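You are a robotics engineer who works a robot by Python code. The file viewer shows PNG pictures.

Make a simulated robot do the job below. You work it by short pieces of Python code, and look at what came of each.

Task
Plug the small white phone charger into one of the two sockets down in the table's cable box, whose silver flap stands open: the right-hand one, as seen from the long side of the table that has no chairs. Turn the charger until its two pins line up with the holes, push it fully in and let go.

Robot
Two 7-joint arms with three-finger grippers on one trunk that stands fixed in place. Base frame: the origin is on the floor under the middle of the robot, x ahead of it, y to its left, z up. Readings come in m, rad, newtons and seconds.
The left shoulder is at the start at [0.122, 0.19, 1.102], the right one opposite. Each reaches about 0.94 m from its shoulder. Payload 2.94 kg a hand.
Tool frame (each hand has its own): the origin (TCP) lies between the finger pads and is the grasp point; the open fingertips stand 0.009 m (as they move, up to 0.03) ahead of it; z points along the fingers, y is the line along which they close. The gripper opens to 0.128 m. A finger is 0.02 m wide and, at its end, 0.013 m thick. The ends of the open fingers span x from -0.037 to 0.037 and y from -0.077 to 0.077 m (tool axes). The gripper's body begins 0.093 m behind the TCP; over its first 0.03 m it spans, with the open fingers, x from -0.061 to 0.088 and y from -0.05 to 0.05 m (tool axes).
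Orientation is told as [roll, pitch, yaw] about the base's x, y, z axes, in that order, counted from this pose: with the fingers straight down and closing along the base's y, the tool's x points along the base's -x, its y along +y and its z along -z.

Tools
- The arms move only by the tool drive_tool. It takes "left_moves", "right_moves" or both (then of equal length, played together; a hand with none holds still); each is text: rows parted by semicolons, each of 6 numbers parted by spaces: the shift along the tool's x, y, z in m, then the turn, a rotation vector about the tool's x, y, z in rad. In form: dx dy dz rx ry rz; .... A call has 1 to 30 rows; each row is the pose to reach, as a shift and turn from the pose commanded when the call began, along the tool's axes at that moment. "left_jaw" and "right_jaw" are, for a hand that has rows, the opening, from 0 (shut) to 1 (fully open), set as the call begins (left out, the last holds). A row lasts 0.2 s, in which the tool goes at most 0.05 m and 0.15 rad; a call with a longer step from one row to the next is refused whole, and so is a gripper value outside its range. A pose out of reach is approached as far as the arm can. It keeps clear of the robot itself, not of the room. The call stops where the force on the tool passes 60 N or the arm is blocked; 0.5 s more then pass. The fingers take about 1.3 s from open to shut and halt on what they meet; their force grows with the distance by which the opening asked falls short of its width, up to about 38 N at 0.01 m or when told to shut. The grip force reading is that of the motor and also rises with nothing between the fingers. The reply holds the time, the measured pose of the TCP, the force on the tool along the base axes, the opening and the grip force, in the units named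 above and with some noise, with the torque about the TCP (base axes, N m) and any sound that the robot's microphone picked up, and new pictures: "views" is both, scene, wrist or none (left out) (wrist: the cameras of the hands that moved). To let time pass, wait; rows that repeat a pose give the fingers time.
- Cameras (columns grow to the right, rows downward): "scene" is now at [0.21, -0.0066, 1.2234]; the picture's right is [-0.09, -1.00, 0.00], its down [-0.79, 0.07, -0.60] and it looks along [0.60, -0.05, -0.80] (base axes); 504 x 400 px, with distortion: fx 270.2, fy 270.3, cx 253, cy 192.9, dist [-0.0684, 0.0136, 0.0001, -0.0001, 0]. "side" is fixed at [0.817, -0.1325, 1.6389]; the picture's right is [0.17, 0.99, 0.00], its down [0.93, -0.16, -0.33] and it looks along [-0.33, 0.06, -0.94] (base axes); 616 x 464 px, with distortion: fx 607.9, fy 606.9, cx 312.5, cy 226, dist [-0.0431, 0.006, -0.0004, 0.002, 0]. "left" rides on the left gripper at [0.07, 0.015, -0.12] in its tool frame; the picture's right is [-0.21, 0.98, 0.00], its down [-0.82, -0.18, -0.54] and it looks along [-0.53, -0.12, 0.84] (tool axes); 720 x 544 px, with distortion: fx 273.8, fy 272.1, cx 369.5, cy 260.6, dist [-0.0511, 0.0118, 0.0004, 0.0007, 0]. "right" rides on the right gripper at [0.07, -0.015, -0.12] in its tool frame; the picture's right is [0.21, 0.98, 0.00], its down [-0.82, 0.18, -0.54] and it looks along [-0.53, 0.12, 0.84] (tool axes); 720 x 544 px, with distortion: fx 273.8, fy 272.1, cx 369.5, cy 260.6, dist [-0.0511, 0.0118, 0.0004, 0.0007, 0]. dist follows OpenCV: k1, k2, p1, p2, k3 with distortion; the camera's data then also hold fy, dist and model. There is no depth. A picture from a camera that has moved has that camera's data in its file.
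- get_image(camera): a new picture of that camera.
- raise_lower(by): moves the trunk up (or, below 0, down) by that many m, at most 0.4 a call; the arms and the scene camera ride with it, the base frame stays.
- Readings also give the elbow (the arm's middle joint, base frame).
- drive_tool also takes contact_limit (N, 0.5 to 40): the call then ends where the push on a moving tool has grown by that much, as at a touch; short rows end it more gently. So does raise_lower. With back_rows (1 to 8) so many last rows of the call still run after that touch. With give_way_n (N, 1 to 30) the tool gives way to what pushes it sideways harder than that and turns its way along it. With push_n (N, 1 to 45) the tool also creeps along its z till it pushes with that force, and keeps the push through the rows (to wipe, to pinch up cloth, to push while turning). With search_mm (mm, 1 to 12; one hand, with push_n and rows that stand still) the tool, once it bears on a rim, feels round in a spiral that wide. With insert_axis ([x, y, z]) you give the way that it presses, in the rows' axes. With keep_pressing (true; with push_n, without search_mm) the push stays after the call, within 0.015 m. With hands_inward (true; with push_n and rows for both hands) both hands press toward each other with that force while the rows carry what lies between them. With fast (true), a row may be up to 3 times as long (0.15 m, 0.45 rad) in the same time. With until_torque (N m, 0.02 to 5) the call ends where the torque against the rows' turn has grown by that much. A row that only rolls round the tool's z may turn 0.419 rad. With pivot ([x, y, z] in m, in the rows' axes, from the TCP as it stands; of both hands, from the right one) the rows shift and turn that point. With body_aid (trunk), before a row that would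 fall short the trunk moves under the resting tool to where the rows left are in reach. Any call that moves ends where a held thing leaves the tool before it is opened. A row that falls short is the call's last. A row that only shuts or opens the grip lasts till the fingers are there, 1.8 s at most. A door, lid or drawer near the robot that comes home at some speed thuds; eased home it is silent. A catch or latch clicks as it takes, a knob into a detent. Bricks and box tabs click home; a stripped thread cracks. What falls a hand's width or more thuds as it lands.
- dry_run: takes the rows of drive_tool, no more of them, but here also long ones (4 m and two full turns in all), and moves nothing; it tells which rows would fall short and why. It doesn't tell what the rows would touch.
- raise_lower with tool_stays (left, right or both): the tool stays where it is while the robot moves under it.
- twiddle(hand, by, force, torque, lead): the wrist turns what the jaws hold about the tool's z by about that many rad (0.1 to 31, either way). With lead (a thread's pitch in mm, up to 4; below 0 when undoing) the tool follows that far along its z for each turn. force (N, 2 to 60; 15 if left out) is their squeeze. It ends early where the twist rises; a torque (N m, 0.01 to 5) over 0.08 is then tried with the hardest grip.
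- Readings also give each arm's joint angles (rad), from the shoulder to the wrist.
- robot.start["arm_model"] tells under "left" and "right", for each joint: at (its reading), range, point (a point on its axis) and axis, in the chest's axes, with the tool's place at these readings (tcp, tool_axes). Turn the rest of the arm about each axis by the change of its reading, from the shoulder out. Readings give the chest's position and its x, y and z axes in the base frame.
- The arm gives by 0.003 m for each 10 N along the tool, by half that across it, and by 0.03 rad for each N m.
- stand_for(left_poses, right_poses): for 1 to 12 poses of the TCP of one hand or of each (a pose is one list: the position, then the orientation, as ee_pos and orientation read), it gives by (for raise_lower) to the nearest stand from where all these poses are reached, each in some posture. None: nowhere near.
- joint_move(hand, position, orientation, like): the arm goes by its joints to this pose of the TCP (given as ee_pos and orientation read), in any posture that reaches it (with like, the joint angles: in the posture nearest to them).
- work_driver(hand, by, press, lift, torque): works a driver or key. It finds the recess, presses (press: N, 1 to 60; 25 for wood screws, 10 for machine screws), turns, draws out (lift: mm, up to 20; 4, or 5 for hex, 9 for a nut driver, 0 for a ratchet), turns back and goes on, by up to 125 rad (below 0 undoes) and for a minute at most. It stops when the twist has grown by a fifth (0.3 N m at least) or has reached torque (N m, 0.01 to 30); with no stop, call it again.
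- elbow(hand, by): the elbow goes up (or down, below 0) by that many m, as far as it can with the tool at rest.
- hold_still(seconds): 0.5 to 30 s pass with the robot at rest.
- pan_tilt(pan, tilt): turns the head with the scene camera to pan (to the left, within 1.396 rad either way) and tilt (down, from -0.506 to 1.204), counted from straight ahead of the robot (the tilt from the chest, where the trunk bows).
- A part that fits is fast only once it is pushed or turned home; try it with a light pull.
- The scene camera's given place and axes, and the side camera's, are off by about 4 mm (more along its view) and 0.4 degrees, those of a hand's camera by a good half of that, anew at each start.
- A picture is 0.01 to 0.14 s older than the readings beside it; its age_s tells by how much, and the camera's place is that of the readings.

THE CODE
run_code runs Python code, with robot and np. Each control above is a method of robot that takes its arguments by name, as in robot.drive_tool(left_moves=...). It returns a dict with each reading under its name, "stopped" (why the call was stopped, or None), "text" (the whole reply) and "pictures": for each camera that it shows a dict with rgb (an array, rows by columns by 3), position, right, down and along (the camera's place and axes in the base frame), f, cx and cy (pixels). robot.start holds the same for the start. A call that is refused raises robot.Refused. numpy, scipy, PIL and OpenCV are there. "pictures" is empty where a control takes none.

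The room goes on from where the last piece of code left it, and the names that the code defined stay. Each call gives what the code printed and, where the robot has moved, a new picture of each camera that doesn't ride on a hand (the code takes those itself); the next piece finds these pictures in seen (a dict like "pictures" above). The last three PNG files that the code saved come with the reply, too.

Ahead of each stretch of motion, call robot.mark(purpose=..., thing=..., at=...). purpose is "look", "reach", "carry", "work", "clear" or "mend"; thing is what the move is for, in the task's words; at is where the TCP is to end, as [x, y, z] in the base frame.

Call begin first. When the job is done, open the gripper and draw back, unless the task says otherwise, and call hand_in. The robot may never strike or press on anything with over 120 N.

Request:
begin()

```text
The code runs in /workdir/runs/start0.
t: 0.0
left_ee_pos: [0.5382, 0.1408, 1.058]
left_orientation: [0.001, 0.0, 0.0]
left_wrist_force: [-0.1, -0.1, 0.3]
left_moment: [0.05, 0.03, 0.02]
left_gripper_width: 0.1281
left_grasp_force: 0.1
left_joint angles: [2.004, 1.201, -0.777, 1.892, -1.321, 2.011, -1.913]
left_elbow: [0.4058, 0.4117, 1.1457]
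right_ee_pos: [0.4698, -0.2792, 1.0746]
right_orientation: [0.002, 0.0, -0.002]
right_wrist_force: [-0.9, -0.4, -0.2]
right_moment: [0.03, 0.01, -0.01]
right_gripper_width: 0.1281
right_grasp_force: 0.0
right_joint angles: [1.702, 1.62, -0.463, 2.04, -1.169, 2.011, -2.147]
right_elbow: [0.2806, -0.5121, 1.1573]
trunk travel left (down, up): [-0.303, 0.244]
chest position: [0.0735, -0.0, 1.0999]
chest axes: [[0.8249, -0.0002, -0.5652], [0.0002, 1.0, 0.0], [0.5652, -0.0001, 0.8249]]
head pan, tilt: [-0.087, 0.922]
at 0 s; pictures: scene, side
```

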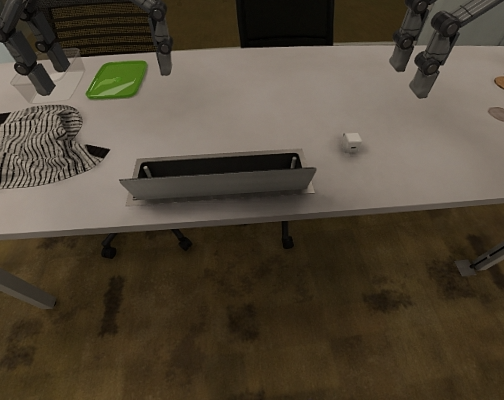

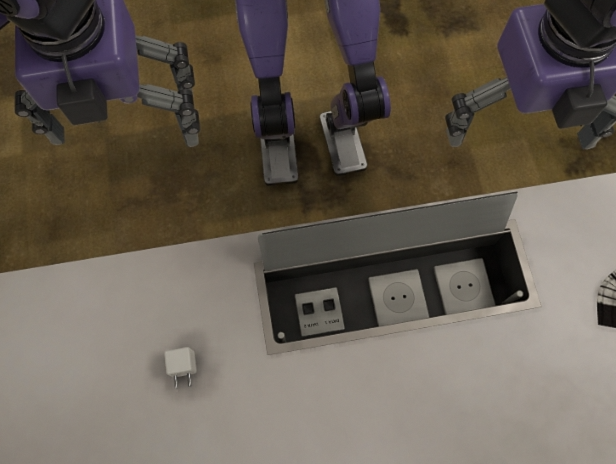

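```python
from PIL import Image
import cv2
print(robot.start.keys())
P=robot.start['pictures']
for k,v in P.items():
    print(k,{a:b for a,b in v.items() if a!='rgb'})
def save(img,name,box=None,s=1):
    im=Image.fromarray(np.asarray(img).astype(np.uint8))
    if box: im=im.crop(box)
    if s!=1: im=im.resize((int(im.width*s),int(im.height*s)),Image.BICUBIC)
    im.save(name)
save(P['side']['rgb'],'a.png',(240,180,560,370),4)
r=robot.get_image(camera='right'); R0=r['pictures']['right']
r=robot.get_image(camera='left'); L0=r['pictures']['left']
save(R0['rgb'],'b.png',s=1.5);save(L0['rgb'],'c.png',s=1.5)
print({a:b for a,b in R0.items() if a!='rgb'})
print(robot.start['arm_model'])
```

```text
dict_keys(['stopped', 'text', 't', 'left_ee_pos', 'left_orientation', 'left_wrist_force', 'left_moment', 'left_gripper_width', 'left_grasp_force', 'left_joint angles', 'left_elbow', 'right_ee_pos', 'right_orientation', 'right_wrist_force', 'right_moment', 'right_gripper_width', 'right_grasp_force', 'right_joint angles', 'right_elbow', 'trunk travel left (down, up)', 'chest position', 'chest axes', 'head pan, tilt', 'pictures', 'arm_model'])
scene {'position': array([ 0.21  , -0.0066,  1.2234]), 'right': array([-0.0878, -0.9961,  0.    ]), 'down': array([-0.7933,  0.0699, -0.6048]), 'along': array([ 0.6024, -0.0531, -0.7964]), 'f': 270.2, 'cx': 253.0, 'cy': 192.9, 'fy': 270.3, 'dist': array([-0.0684,  0.0136,  0.0001, -0.0001,  0.    ]), 'model': 'radial', 'age_s': 0.091}
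right {'position': array([ 0.4008, -0.2946,  1.1947]), 'right': array([-2.128e-01,  9.771e-01,  8.000e-04]), 'down': array([0.8216, 0.1785, 0.5414]), 'along': array([ 0.5288,  0.1159, -0.8408]), 'f': 273.8, 'cx': 369.5, 'cy': 260.6, 'fy': 272.1, 'dist': array([-0.0511,  0.0118,  0.0004,  0.0007,  0.    ]), 'model': 'radial', 'age_s': 0.117}
left {'position': array([0.4672, 0.1558, 1.1773]), 'right': array([0.215 , 0.9767, 0.0016]), 'down': array([ 0.8221, -0.1818,  0.5396]), 'along': array([ 0.5274, -0.1147, -0.8419]), 'f': 273.8, 'cx': 369.5, 'cy': 260.6, 'fy': 272.1, 'dist': array([-0.0511,  0.0118,  0.0004,  0.0007,  0.    ]), 'model': 'radial', 'age_s': 0.098}
side {'position': array([ 0.817 , -0.1325,  1.6389]), 'right': array([0.1686, 0.9857, 0.    ]), 'down': array([ 0.93  , -0.1591, -0.3313]), 'along': array([-0.3265,  0.0559, -0.9435]), 'f': 607.9, 'cx': 312.5, 'cy': 226.0, 'fy': 606.9, 'dist': array([-0.0431,  0.006 , -0.0004,  0.002 ,  0.    ]), 'model': 'radial', 'age_s': 0.102}
{'position': array([ 0.4008, -0.2946,  1.1947]), 'right': array([-2.128e-01,  9.771e-01,  8.000e-04]), 'down': array([0.8216, 0.1785, 0.5414]), 'along': array([ 0.5288,  0.1159, -0.8408]), 'f': 273.8, 'cx': 369.5, 'cy': 260.6, 'fy': 272.1, 'dist': array([-0.0511,  0.0118,  0.0004,  0.0007,  0.    ]), 'model': 'radial', 'age_s': 0.117}
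{'left': {'at': [2.00451, 1.20131, -0.7758, 1.89176, -1.32087, 2.00992, -1.91375], 'range': [[-1.15192, 2.96706], [-0.40143, 2.56563], [-2.56563, 2.56563], [0.03491, 2.51327], [-2.86234, 2.86234], [-2.00713, 2.00713], [-3.00197, 3.00197]], 'point': [[0.02, 0.1256, 0.0], [0.0396, 0.1895, 0.0293], [0.1011, 0.2629, 0.0818], [0.2507, 0.4131, 0.2265], [0.2706, 0.3347, 0.304], [0.273, 0.1399, 0.4235], [0.3041, 0.1399, 0.3781]], 'axis': [[0.0, -0.9553, -0.2955], [-0.4202, -0.2682, 0.8669], [-0.5631, -0.6721, -0.4809], [0.8022, -0.3049, -0.5133], [-0.0106, 0.8524, -0.5228], [0.7769, 0.3362, 0.5324], [-0.5653, 0.0001, 0.8249]], 'slides': [False, False, False, False, False, False, False], 'tcp': [0.4075, 0.1399, 0.2271], 'tool_axes': [[-0.8249, 0.0, -0.5653], [0.0001, 1.0, -0.0001], [0.5653, -0.0001, -0.8249]]}, 'right': {'at': [1.70187, 1.62001, -0.46304, 2.04046, -1.16885, 2.00992, -2.14745], 'range': [[-1.15192, 2.96706], [-0.40143, 2.56563], [-2.56563, 2.56563], [0.03491, 2.51327], [-2.86234, 2.86234], [-2.00713, 2.00713], [-3.00197, 3.00197]], 'point': [[0.02, -0.1256, 0.0], [0.0414, -0.1914, 0.0233], [0.0682, -0.2914, 0.0579], [0.1407, -0.5127, 0.1659], [0.1699, -0.4514, 0.2549], [0.2081, -0.2783, 0.3991], [0.2392, -0.2782, 0.3537]], 'axis': [[0.0, -0.9553, 0.2955], [0.1307, -0.293, -0.9471], [0.246, -0.9159, 0.3173], [-0.9176, -0.1147, 0.3805], [0.167, 0.7576, 0.631], [-0.6909, 0.5465, -0.4733], [0.5657, 0.001, -0.8246]], 'slides': [False, False, False, False, False, False, False], 'tcp': [0.3427, -0.278, 0.2028], 'tool_axes': [[-0.8246, 0.0015, -0.5657], [0.0007, 1.0, 0.0017], [0.5657, 0.001, -0.8246]]}}
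at 0 s; pictures: a.png, b.png, c.png
```

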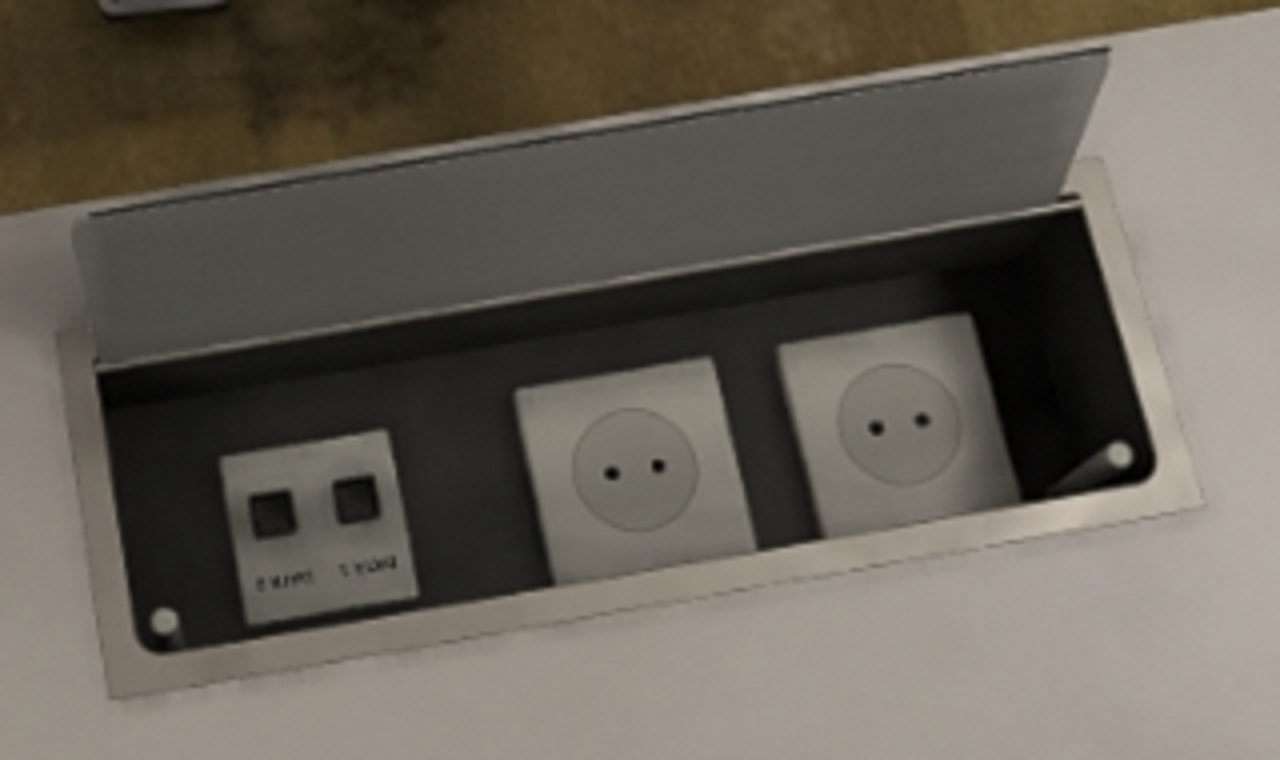

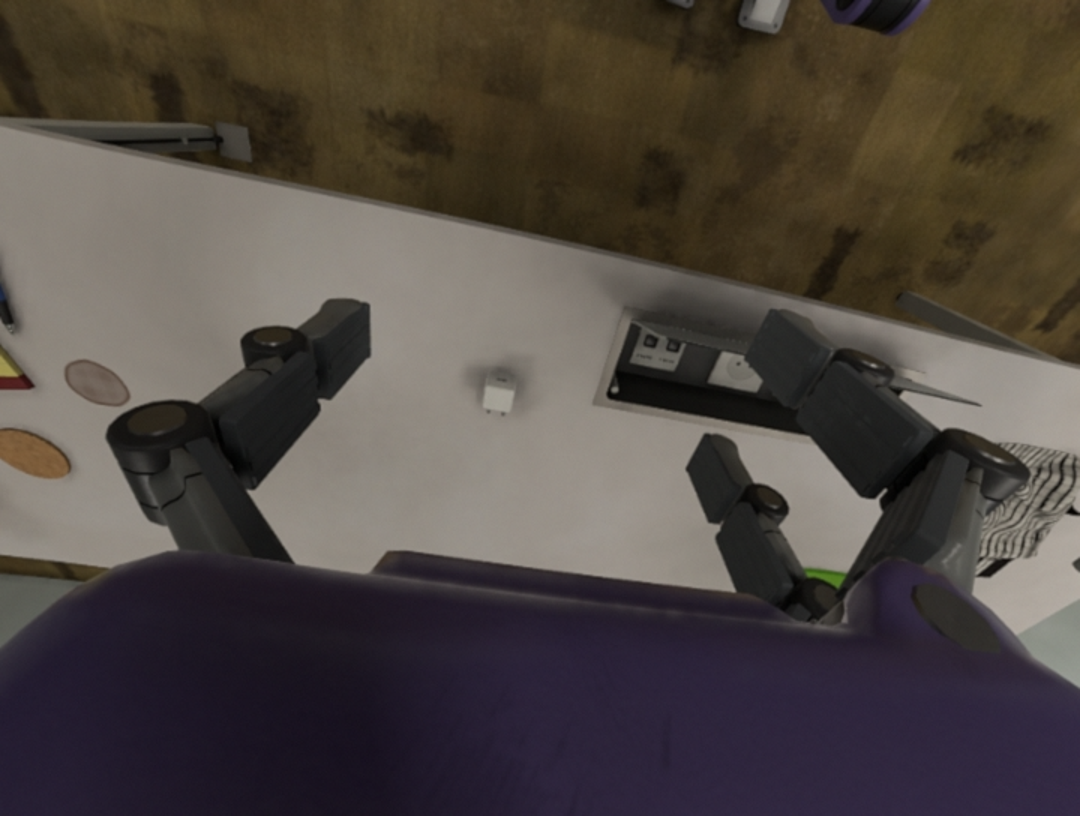

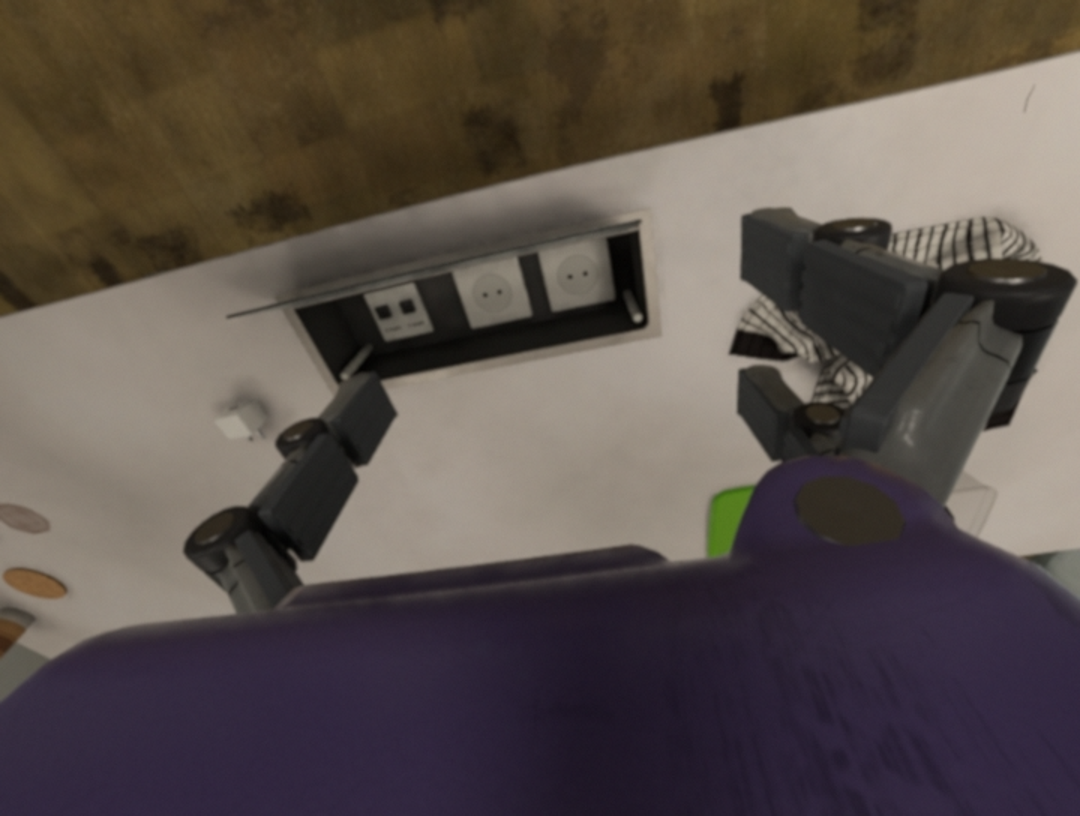

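```python
def ray(c,u,v):
    K=np.array([[c['f'],0,c['cx']],[0,c['fy'],c['cy']],[0,0,1.]])
    p=cv2.undistortPointsIter(np.array([[[u,v]]],float),K,np.array(c['dist'],float),None,None,(cv2.TERM_CRITERIA_COUNT|cv2.TERM_CRITERIA_EPS,100,1e-10))[0,0]
    d=c['right']*p[0]+c['down']*p[1]+c['along']
    return np.array(c['position']),d/np.linalg.norm(d)
def proj(c,X):
    X=np.atleast_2d(np.array(X,float))
    q=(X-c['position'])@np.array([c['right'],c['down'],c['along']]).T
    K=np.array([[c['f'],0,c['cx']],[0,c['fy'],c['cy']],[0,0,1.]])
    return cv2.projectPoints(q,np.zeros(3),np.zeros(3),K,np.array(c['dist'],float))[0][:,0]
def onz(c,u,v,z):
    o,d=ray(c,u,v); return o+d*(z-o[2])/d[2]
def tri(obs):
    A=np.zeros((3,3));b=np.zeros(3);rs=[]
    for c,u,v in obs:
        o,d=ray(c,u,v);M=np.eye(3)-np.outer(d,d);A+=M;b+=M@o;rs.append((o,M))
    X=np.linalg.solve(A,b)
    return X,[round(float(np.linalg.norm(M@(X-o))),4) for o,M in rs]
np.set_printoptions(precision=4,suppress=True)
def avg(cam,n=8):
    ims=[robot.get_image(camera=cam)['pictures'][cam] for i in range(n)]
    c=dict(ims[-1]); c['rgb']=np.mean([i['rgb'].astype(float) for i in ims],0)
    for k in ['position','right','down','along']:
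        c[k]=np.mean([i[k] for i in ims],0)
    return c
S0=avg('side');C0=avg('scene');R0=avg('right');L0=avg('left')
from PIL import ImageDraw
def crop(c,box,s,pts=None,gain=1.0,grid=10):
    im=Image.fromarray(np.clip(np.asarray(c['rgb'])*gain,0,255).astype(np.uint8)).crop(box)
    im=im.resize((int(im.width*s),int(im.height*s)),Image.BICUBIC)
    d=ImageDraw.Draw(im)
    if grid:
        for u in range((box[0]//grid+1)*grid,box[2],grid):
            x=(u-box[0]+.5)*s; d.line([(x,0),(x,6)],fill=(255,255,0)); d.text((x+2,6),str(u),fill=(255,255,0))
        for v in range((box[1]//grid+1)*grid,box[3],grid):
            y=(v-box[1]+.5)*s; d.line([(0,y),(6,y)],fill=(255,255,0)); d.text((8,y-5),str(v),fill=(255,255,0))
    if pts is not None:
        for u,v in pts:
            x=(u-box[0]+.5)*s;y=(v-box[1]+.5)*s
            d.ellipse([x-2,y-2,x+2,y+2],fill=(255,0,0))
    return im
crop(S0,(150,335,210,400),14,gain=1.3).save('a.png')
crop(C0,(330,120,375,165),18,gain=1.3).save('b.png')
crop(R0,(310,235,355,285),18,gain=1.3).save('c.png')
```

```text
at 0 s; pictures: a.png, b.png, c.png
```

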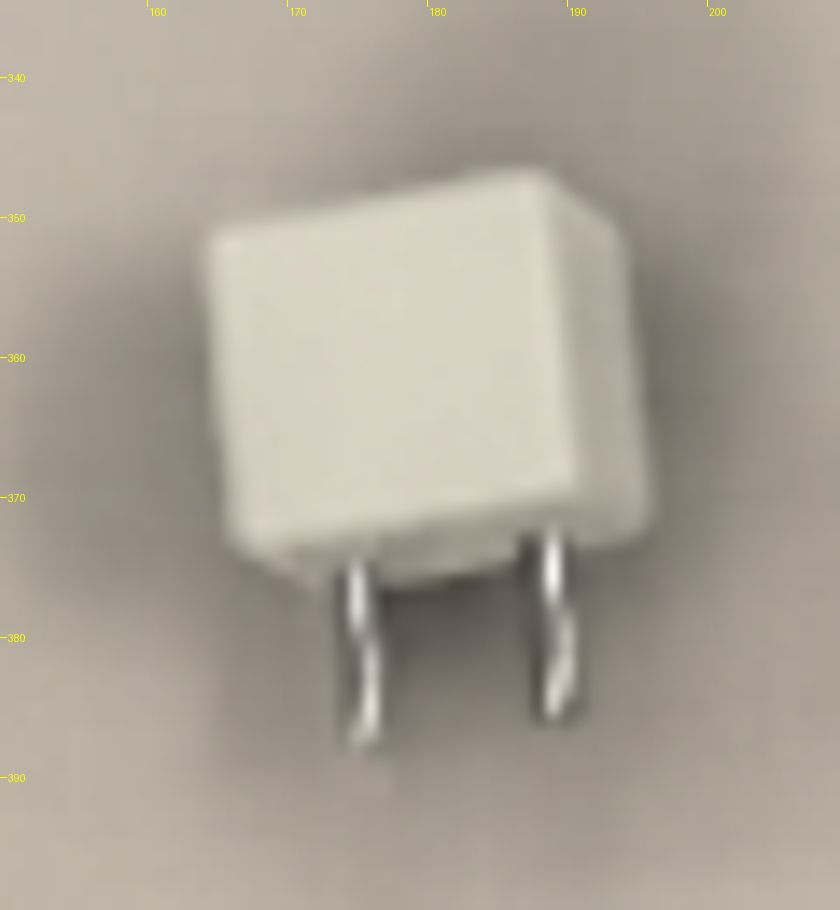

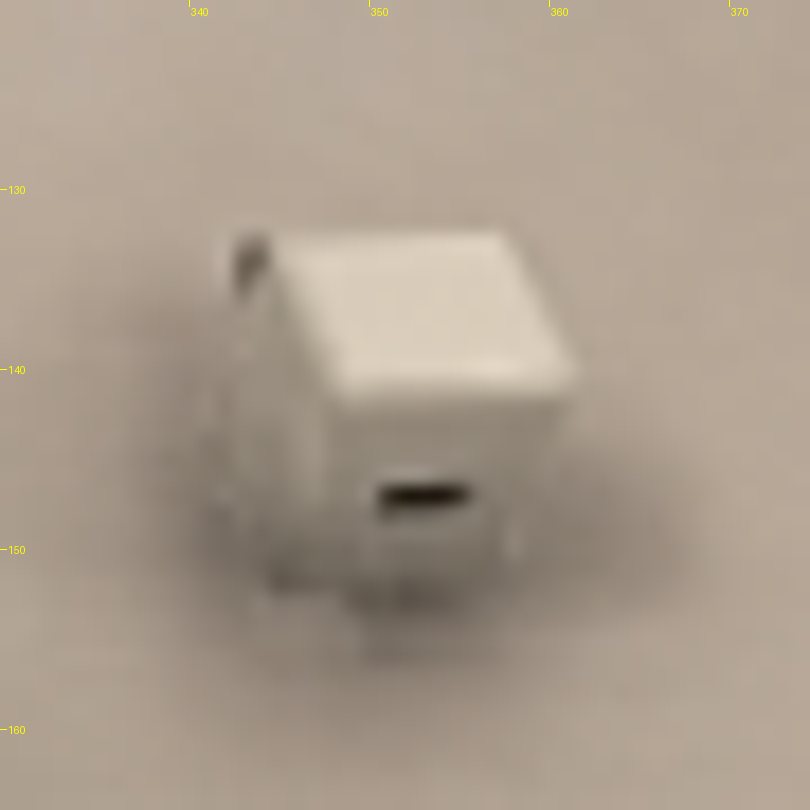

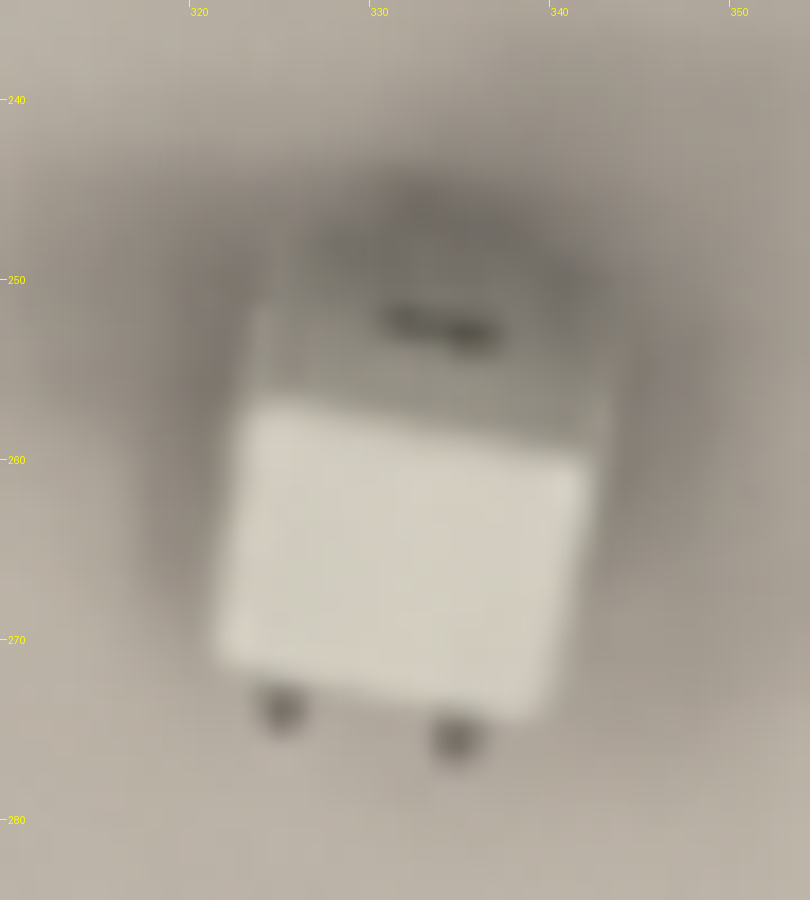

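```python
cs={'nr':[(164.2,350.8),(361.8,141),(323,256.4)],'nl':[(188.5,346.6),(348,141.7),(342.7,260)],'fl':[(190.6,369.3),(344.5,132.8),(339.6,274.6)],'fr':[(166,373.7),(357.3,132.3),(321.2,271.3)]}
for k,v in cs.items():
    print(k,tri([(c,*p) for c,p in zip([S0,C0,R0],v)]))
print(tri([(S0,175.3,388),(R0,325,275.2)]),tri([(S0,189,386),(R0,334.7,276.8)]))
crop(S0,(245,180,555,365),5,gain=1.4,grid=20).save('a.png')
crop(L0,(140,125,450,275),5,gain=1.3,grid=20).save('b.png')
crop(C0,(110,135,330,220),7,gain=1.4,grid=20).save('c.png')
```

```text
nr (array([ 0.6705, -0.3163,  0.7852]), [0.0018, 0.0063, 0.0049])
nl (array([ 0.6704, -0.2815,  0.7855]), [0.0021, 0.0063, 0.0045])
fl (array([ 0.7021, -0.2819,  0.7865]), [0.0021, 0.0059, 0.0042])
fr (array([ 0.7025, -0.316 ,  0.7857]), [0.0024, 0.0064, 0.0043])
(array([ 0.7201, -0.3114,  0.7676]), [0.0009, 0.0009]) (array([ 0.7205, -0.2924,  0.7668]), [0.001, 0.001])
at 0 s; pictures: a.png, b.png, c.png
```

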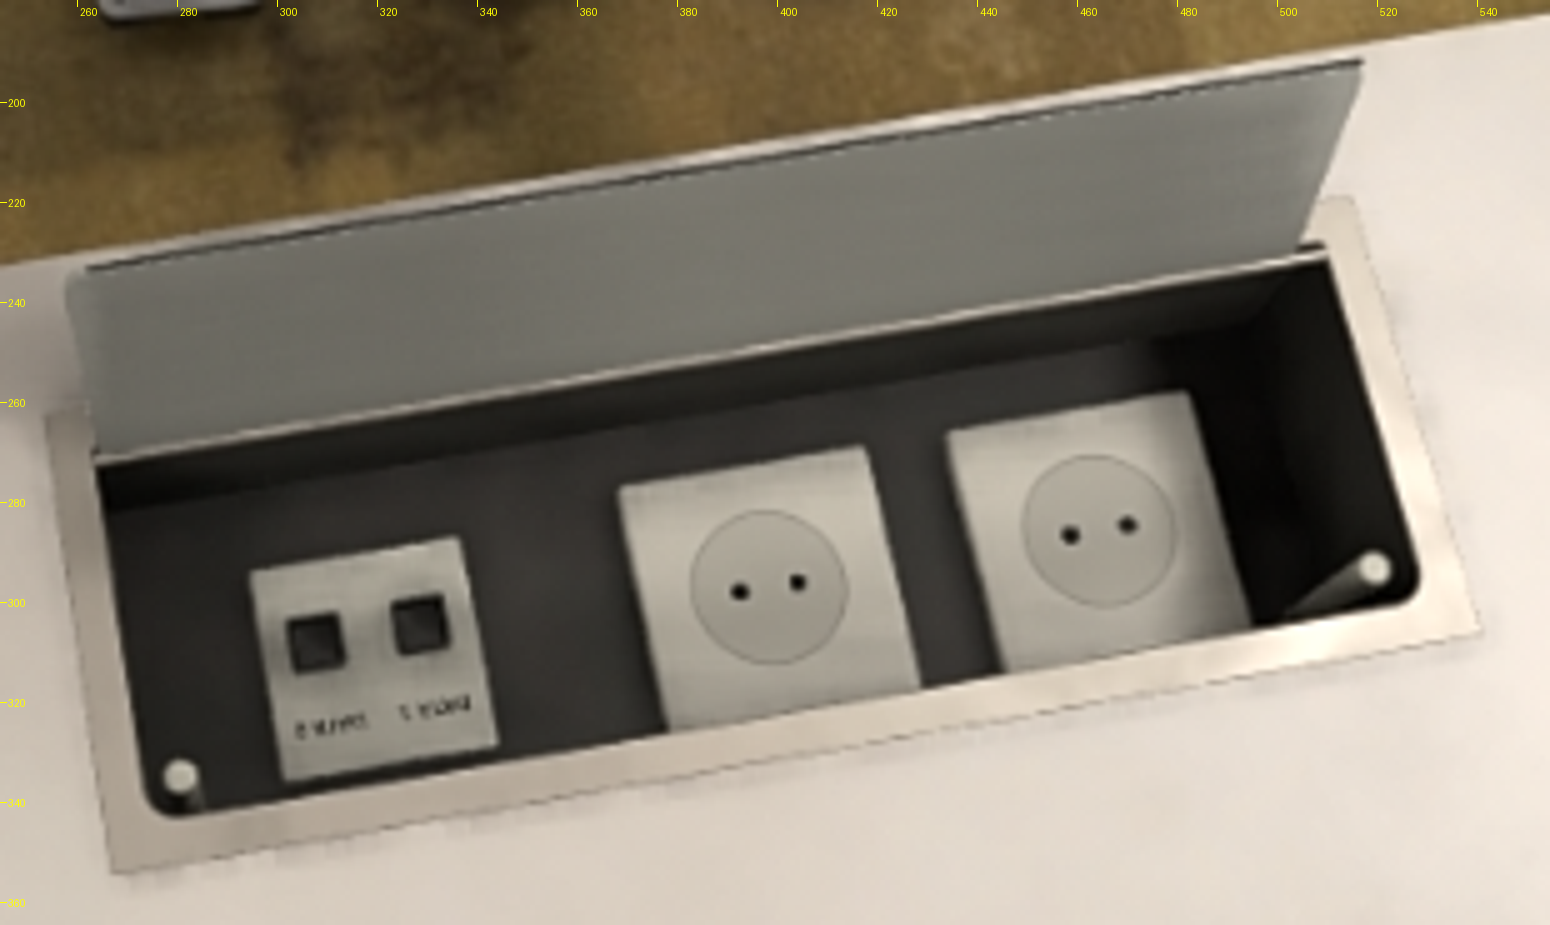

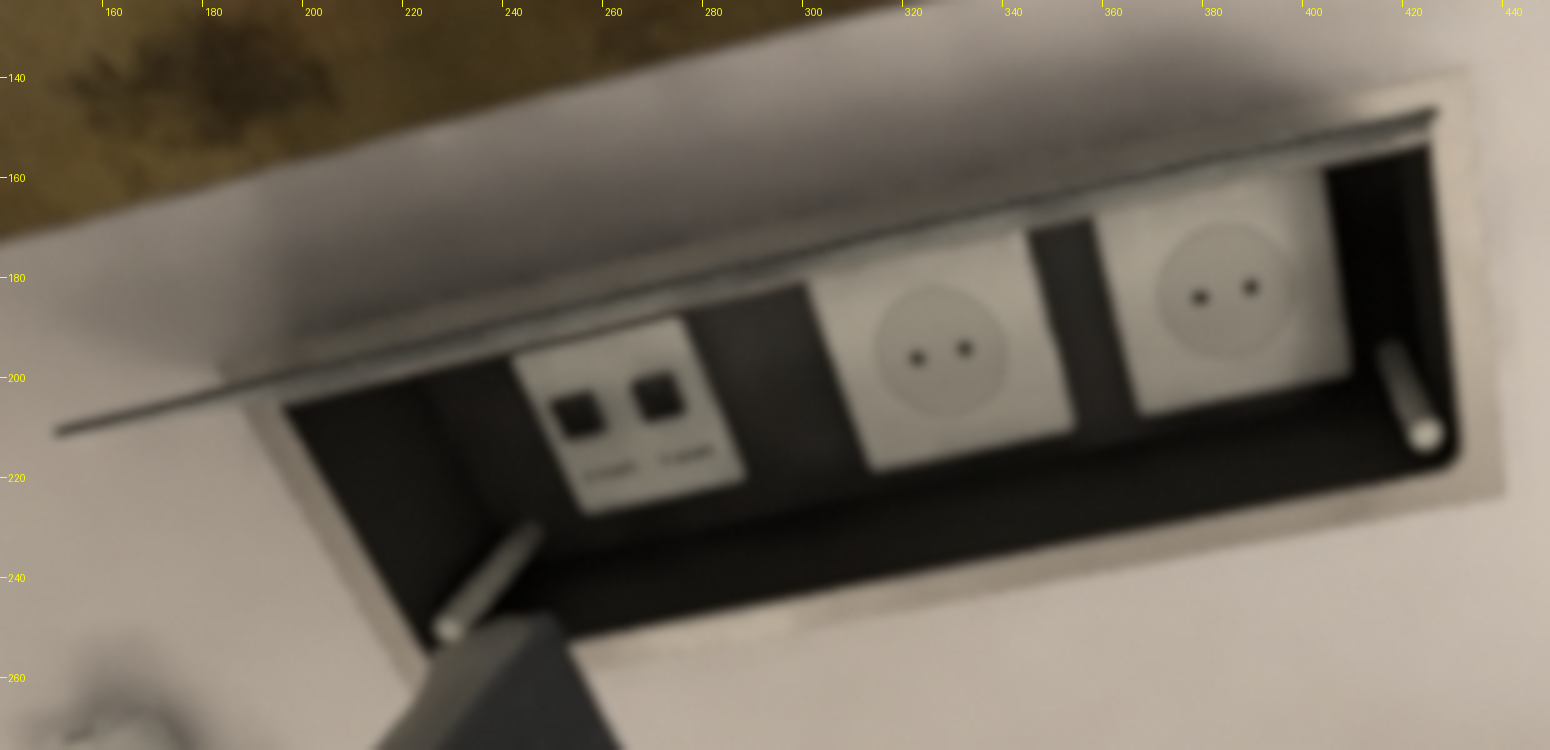

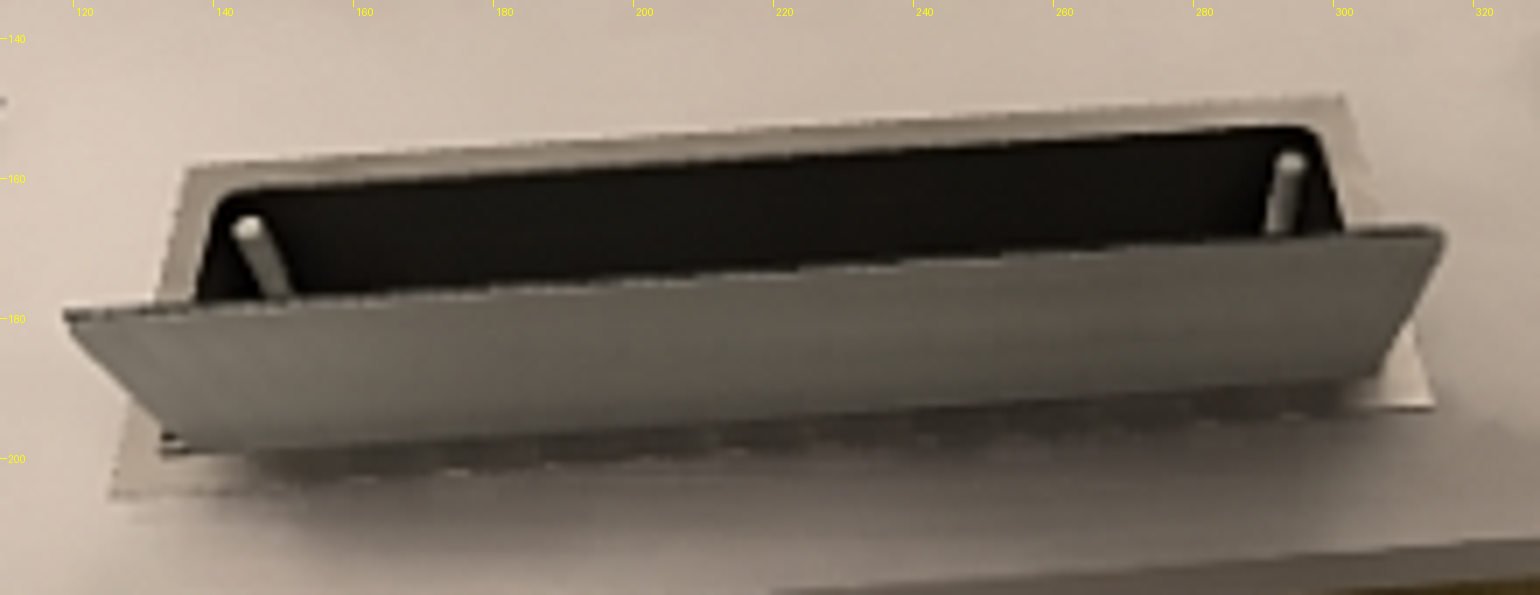

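```python
def sp(x,y): return (245+x/5-.5,180+y/5-.5)
def lp(x,y): return (140+x/5-.5,125+y/5-.5)
def cp(x,y): return (110+x/7-.5,135+y/7-.5)
F={
'h1':[(S0,*sp(740,591)),(L0,*lp(917,358))],
'h2':[(S0,*sp(798,582)),(L0,*lp(965,349))],
'h3':[(S0,*sp(1070,535)),(L0,*lp(1200,298))],
'h4':[(S0,*sp(1128,525)),(L0,*lp(1251,287))],
'frame_fl':[(S0,*sp(1483,631)),(L0,*lp(1506,494)),(C0,*cp(188,167))],
'frame_nl':[(S0,*sp(1352,195)),(L0,*lp(1469,66)),(C0,*cp(109,497))],
'frame_fr':[(S0,*sp(112,874)),(C0,*cp(1343,95))],
'frame_nr':[(S0,*sp(46,414)),(C0,*cp(1436,406))],
'postL':[(S0,*sp(1374,567)),(L0,*lp(1425,434)),(C0,*cp(247,226))],
'postR':[(S0,*sp(181,776)),(L0,*lp(449,629)),(C0,*cp(1292,160))],
'flapL':[(S0,*sp(1364,60)),(L0,*lp(1438,109)),(C0,*cp(64,316))],
'flapR':[(S0,*sp(66,272)),(L0,*lp(54,433)),(C0,*cp(1445,231))],
'hingeL':[(S0,*sp(1328,260)),(L0,*lp(1430,145))],
'hingeR':[(S0,*sp(97,468)),(L0,*lp(283,405))],
'data_fl':[(S0,*sp(499,744)),(L0,*lp(747,481))],
'data_fr':[(S0,*sp(284,781)),(L0,*lp(585,517))],
}
for k,v in F.items(): print(k,tri(v),tri(v[:2]))
crop(R0,(385,195,560,300),8,gain=1.4,grid=20).save('a.png')
crop(S0,(0,0,220,170),6,gain=1.6,grid=20).save('b.png')
crop(C0,(0,0,504,400),3,gain=1.4,grid=50).save('c.png')
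```

```text
h1 (array([0.6235, 0.0314, 0.6659]), [0.0016, 0.0016]) (array([0.6235, 0.0314, 0.6659]), [0.0016, 0.0016])
h2 (array([0.624 , 0.0507, 0.6663]), [0.0016, 0.0016]) (array([0.624 , 0.0507, 0.6663]), [0.0016, 0.0016])
h3 (array([0.624 , 0.1426, 0.6654]), [0.0012, 0.0012]) (array([0.624 , 0.1426, 0.6654]), [0.0012, 0.0012])
h4 (array([0.624 , 0.1623, 0.6654]), [0.0013, 0.0013]) (array([0.624 , 0.1623, 0.6654]), [0.0013, 0.0013])
frame_fl (array([0.6894, 0.2333, 0.7554]), [0.0026, 0.005, 0.0042]) (array([0.6899, 0.235 , 0.7448]), [0.0012, 0.0012])
frame_nl (array([0.5496, 0.2329, 0.7571]), [0.0033, 0.0044, 0.0034]) (array([0.5481, 0.2358, 0.743 ]), [0.0007, 0.0007])
frame_fr (array([ 0.694 , -0.1745,  0.7544]), [0.0036, 0.0036]) (array([ 0.694 , -0.1745,  0.7544]), [0.0036, 0.0036])
frame_nr (array([ 0.554 , -0.1752,  0.7538]), [0.0025, 0.0025]) (array([ 0.554 , -0.1752,  0.7538]), [0.0025, 0.0025])
postL (array([0.6639, 0.2094, 0.7504]), [0.0033, 0.005, 0.0047]) (array([0.6643, 0.2105, 0.7389]), [0.0011, 0.0011])
postR (array([ 0.6651, -0.1515,  0.7472]), [0.0035, 0.006, 0.0054]) (array([ 0.6641, -0.1557,  0.7377]), [0.002, 0.002])
flapL (array([0.5395, 0.2079, 0.8516]), [0.0029, 0.0041, 0.0029]) (array([0.5381, 0.2102, 0.8404]), [0.001, 0.001])
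flapR (array([ 0.5402, -0.1582,  0.846 ]), [0.0038, 0.0047, 0.0048]) (array([ 0.5378, -0.1626,  0.8381]), [0.0009, 0.0009])
hingeL (array([0.568 , 0.2218, 0.7442]), [0.0008, 0.0008]) (array([0.568 , 0.2218, 0.7442]), [0.0008, 0.0008])
hingeR (array([ 0.5677, -0.1663,  0.7423]), [0.0019, 0.0019]) (array([ 0.5677, -0.1663,  0.7423]), [0.0019, 0.0019])
data_fl (array([ 0.6592, -0.0544,  0.6618]), [0.0009, 0.0009]) (array([ 0.6592, -0.0544,  0.6618]), [0.0009, 0.0009])
data_fr (array([ 0.6592, -0.1251,  0.6646]), [0.0018, 0.0018]) (array([ 0.6592, -0.1251,  0.6646]), [0.0018, 0.0018])
at 0 s; pictures: a.png, b.png, c.png
```

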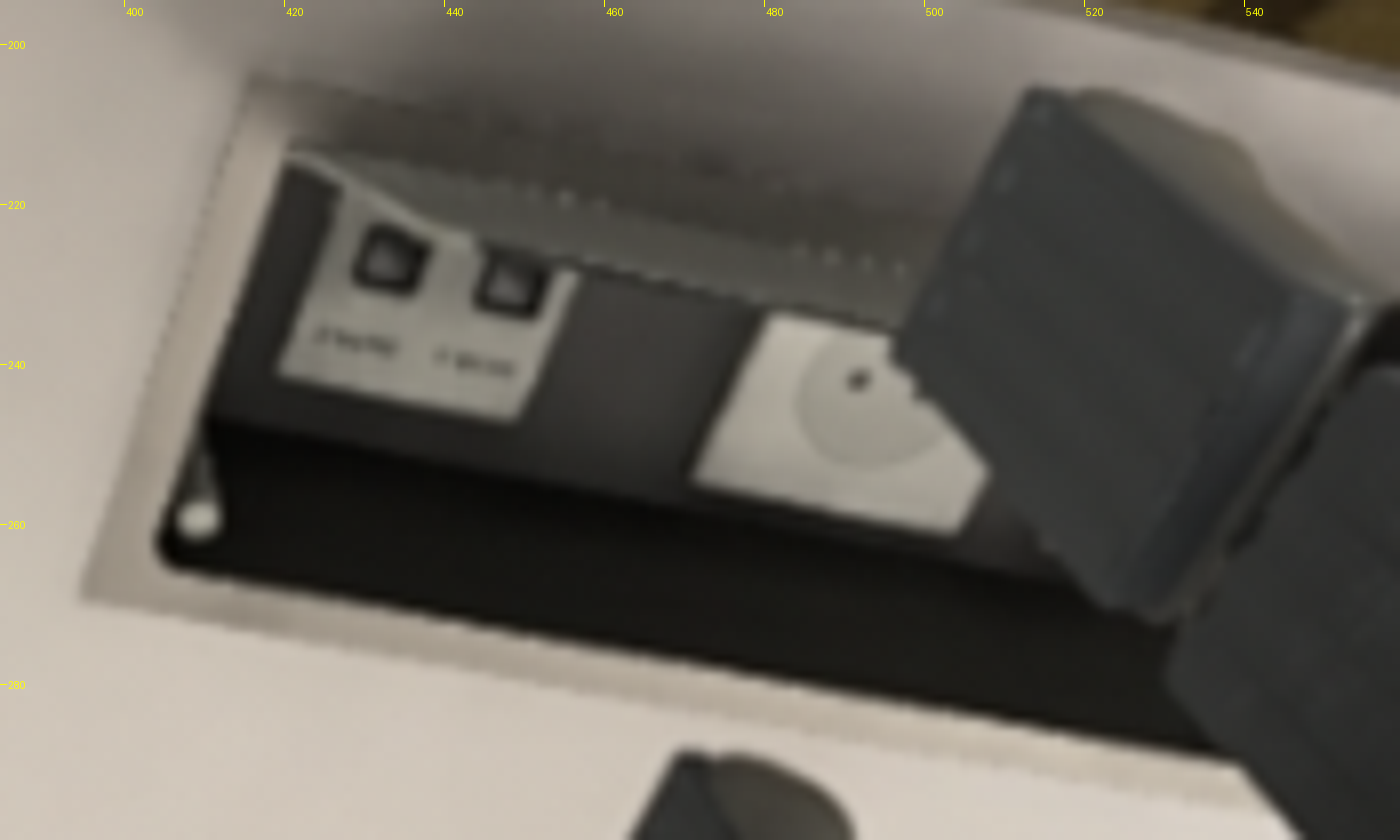

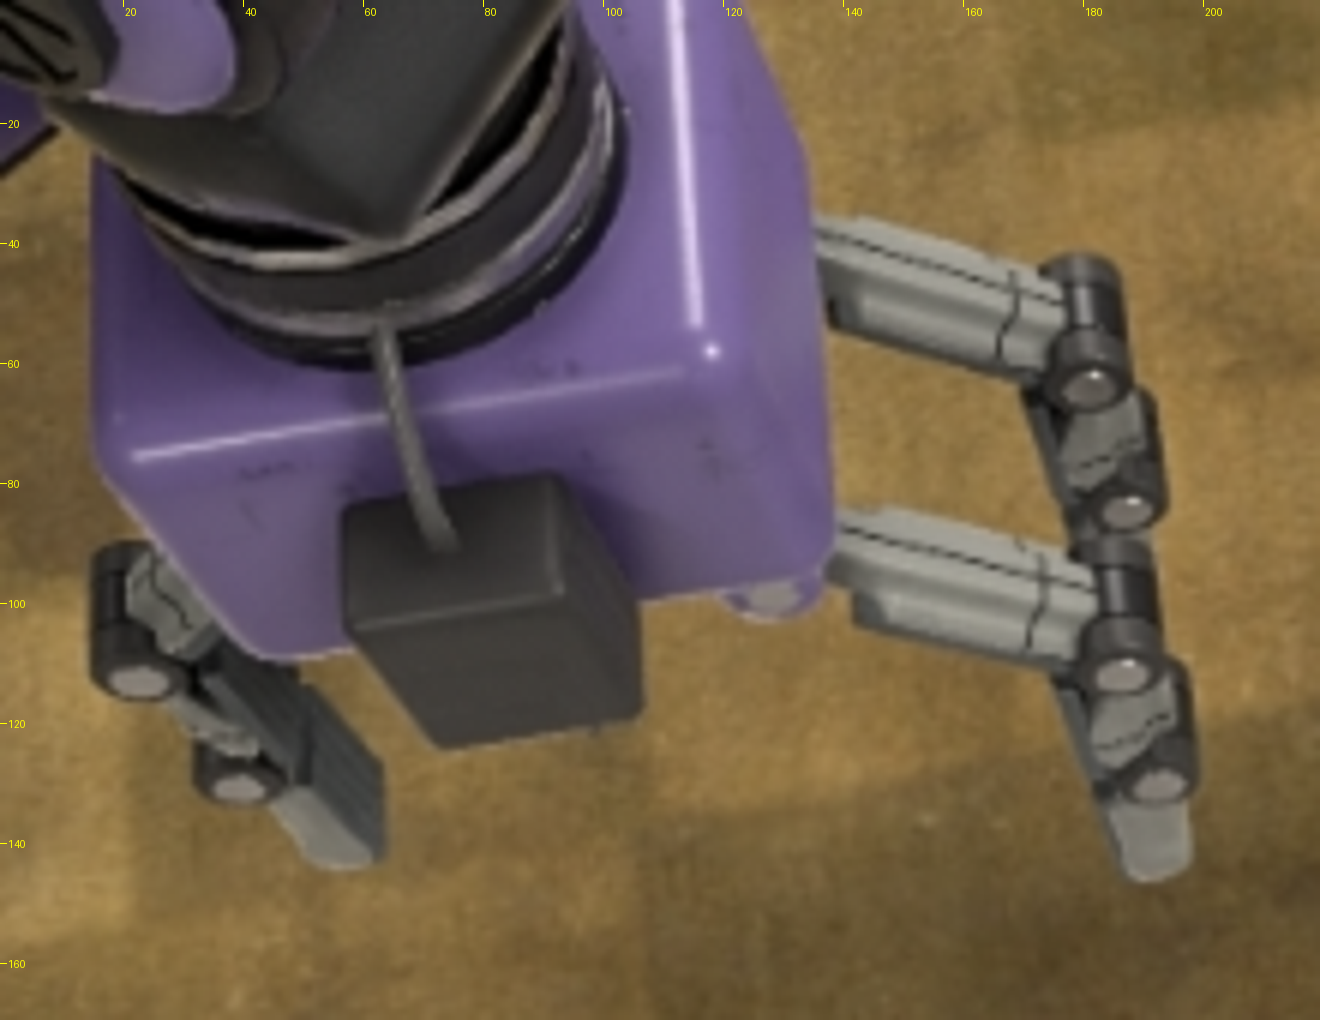

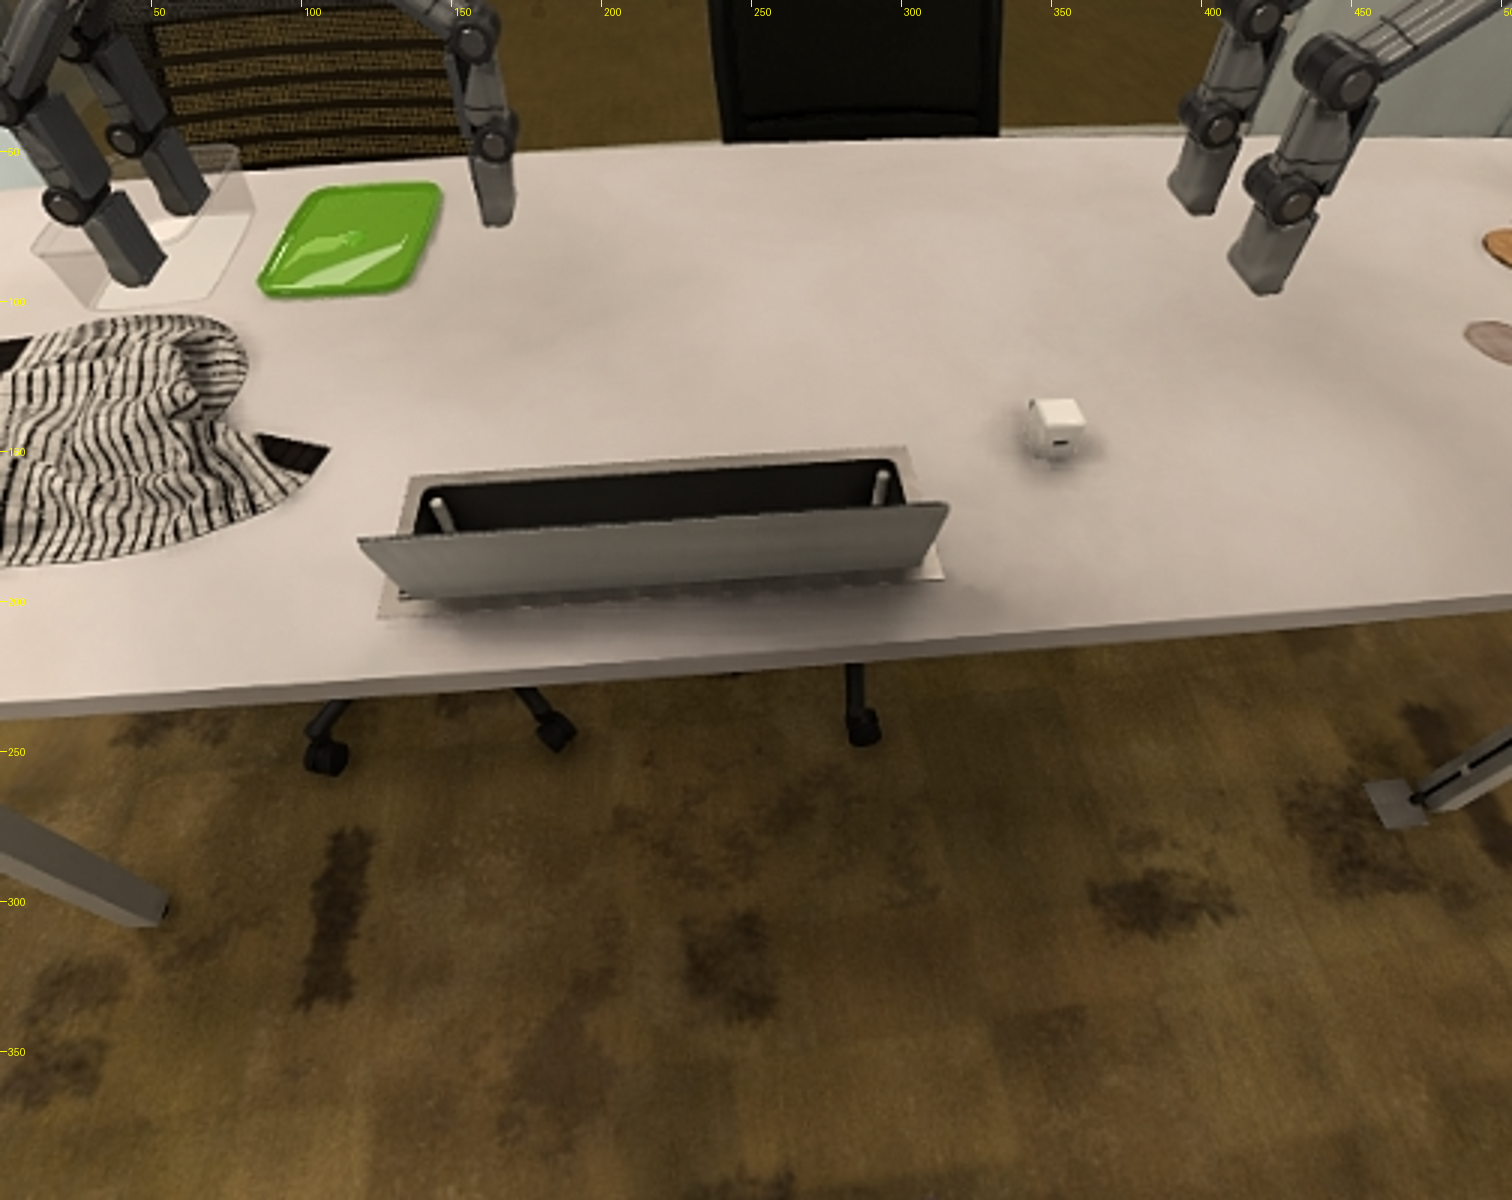

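```python
from scipy.spatial.transform import Rotation as Rot
RD=np.diag([-1.,1,-1])
def Rof(o): return Rot.from_euler('xyz',o).as_matrix()@RD
def oof(R): return Rot.from_matrix(R@RD).as_euler('xyz')
st=robot.start
pR=np.array(st['right_ee_pos']);RR=Rof(st['right_orientation'])
pL=np.array(st['left_ee_pos']);RL=Rof(st['left_orientation'])
pts=[(x,y,0.009) for x in(-.037,-.017,.017,.037) for y in (.064,.077)]+[(x,y,0.009) for x in(-.01,.01) for y in (-.064,-.077)]
W=pR+np.array(pts)@RR.T
crop(R0,(60,180,720,440),2.4,proj(R0,W),gain=2,grid=50).save('a.png')
crop(S0,(0,0,220,170),6,proj(S0,W),gain=1.6,grid=20).save('b.png')
W=pL+np.array(pts)@RL.T
crop(L0,(100,120,720,420),2.5,proj(L0,W),gain=2,grid=50).save('c.png')
```

```text
at 0 s; pictures: a.png, b.png, c.png
```

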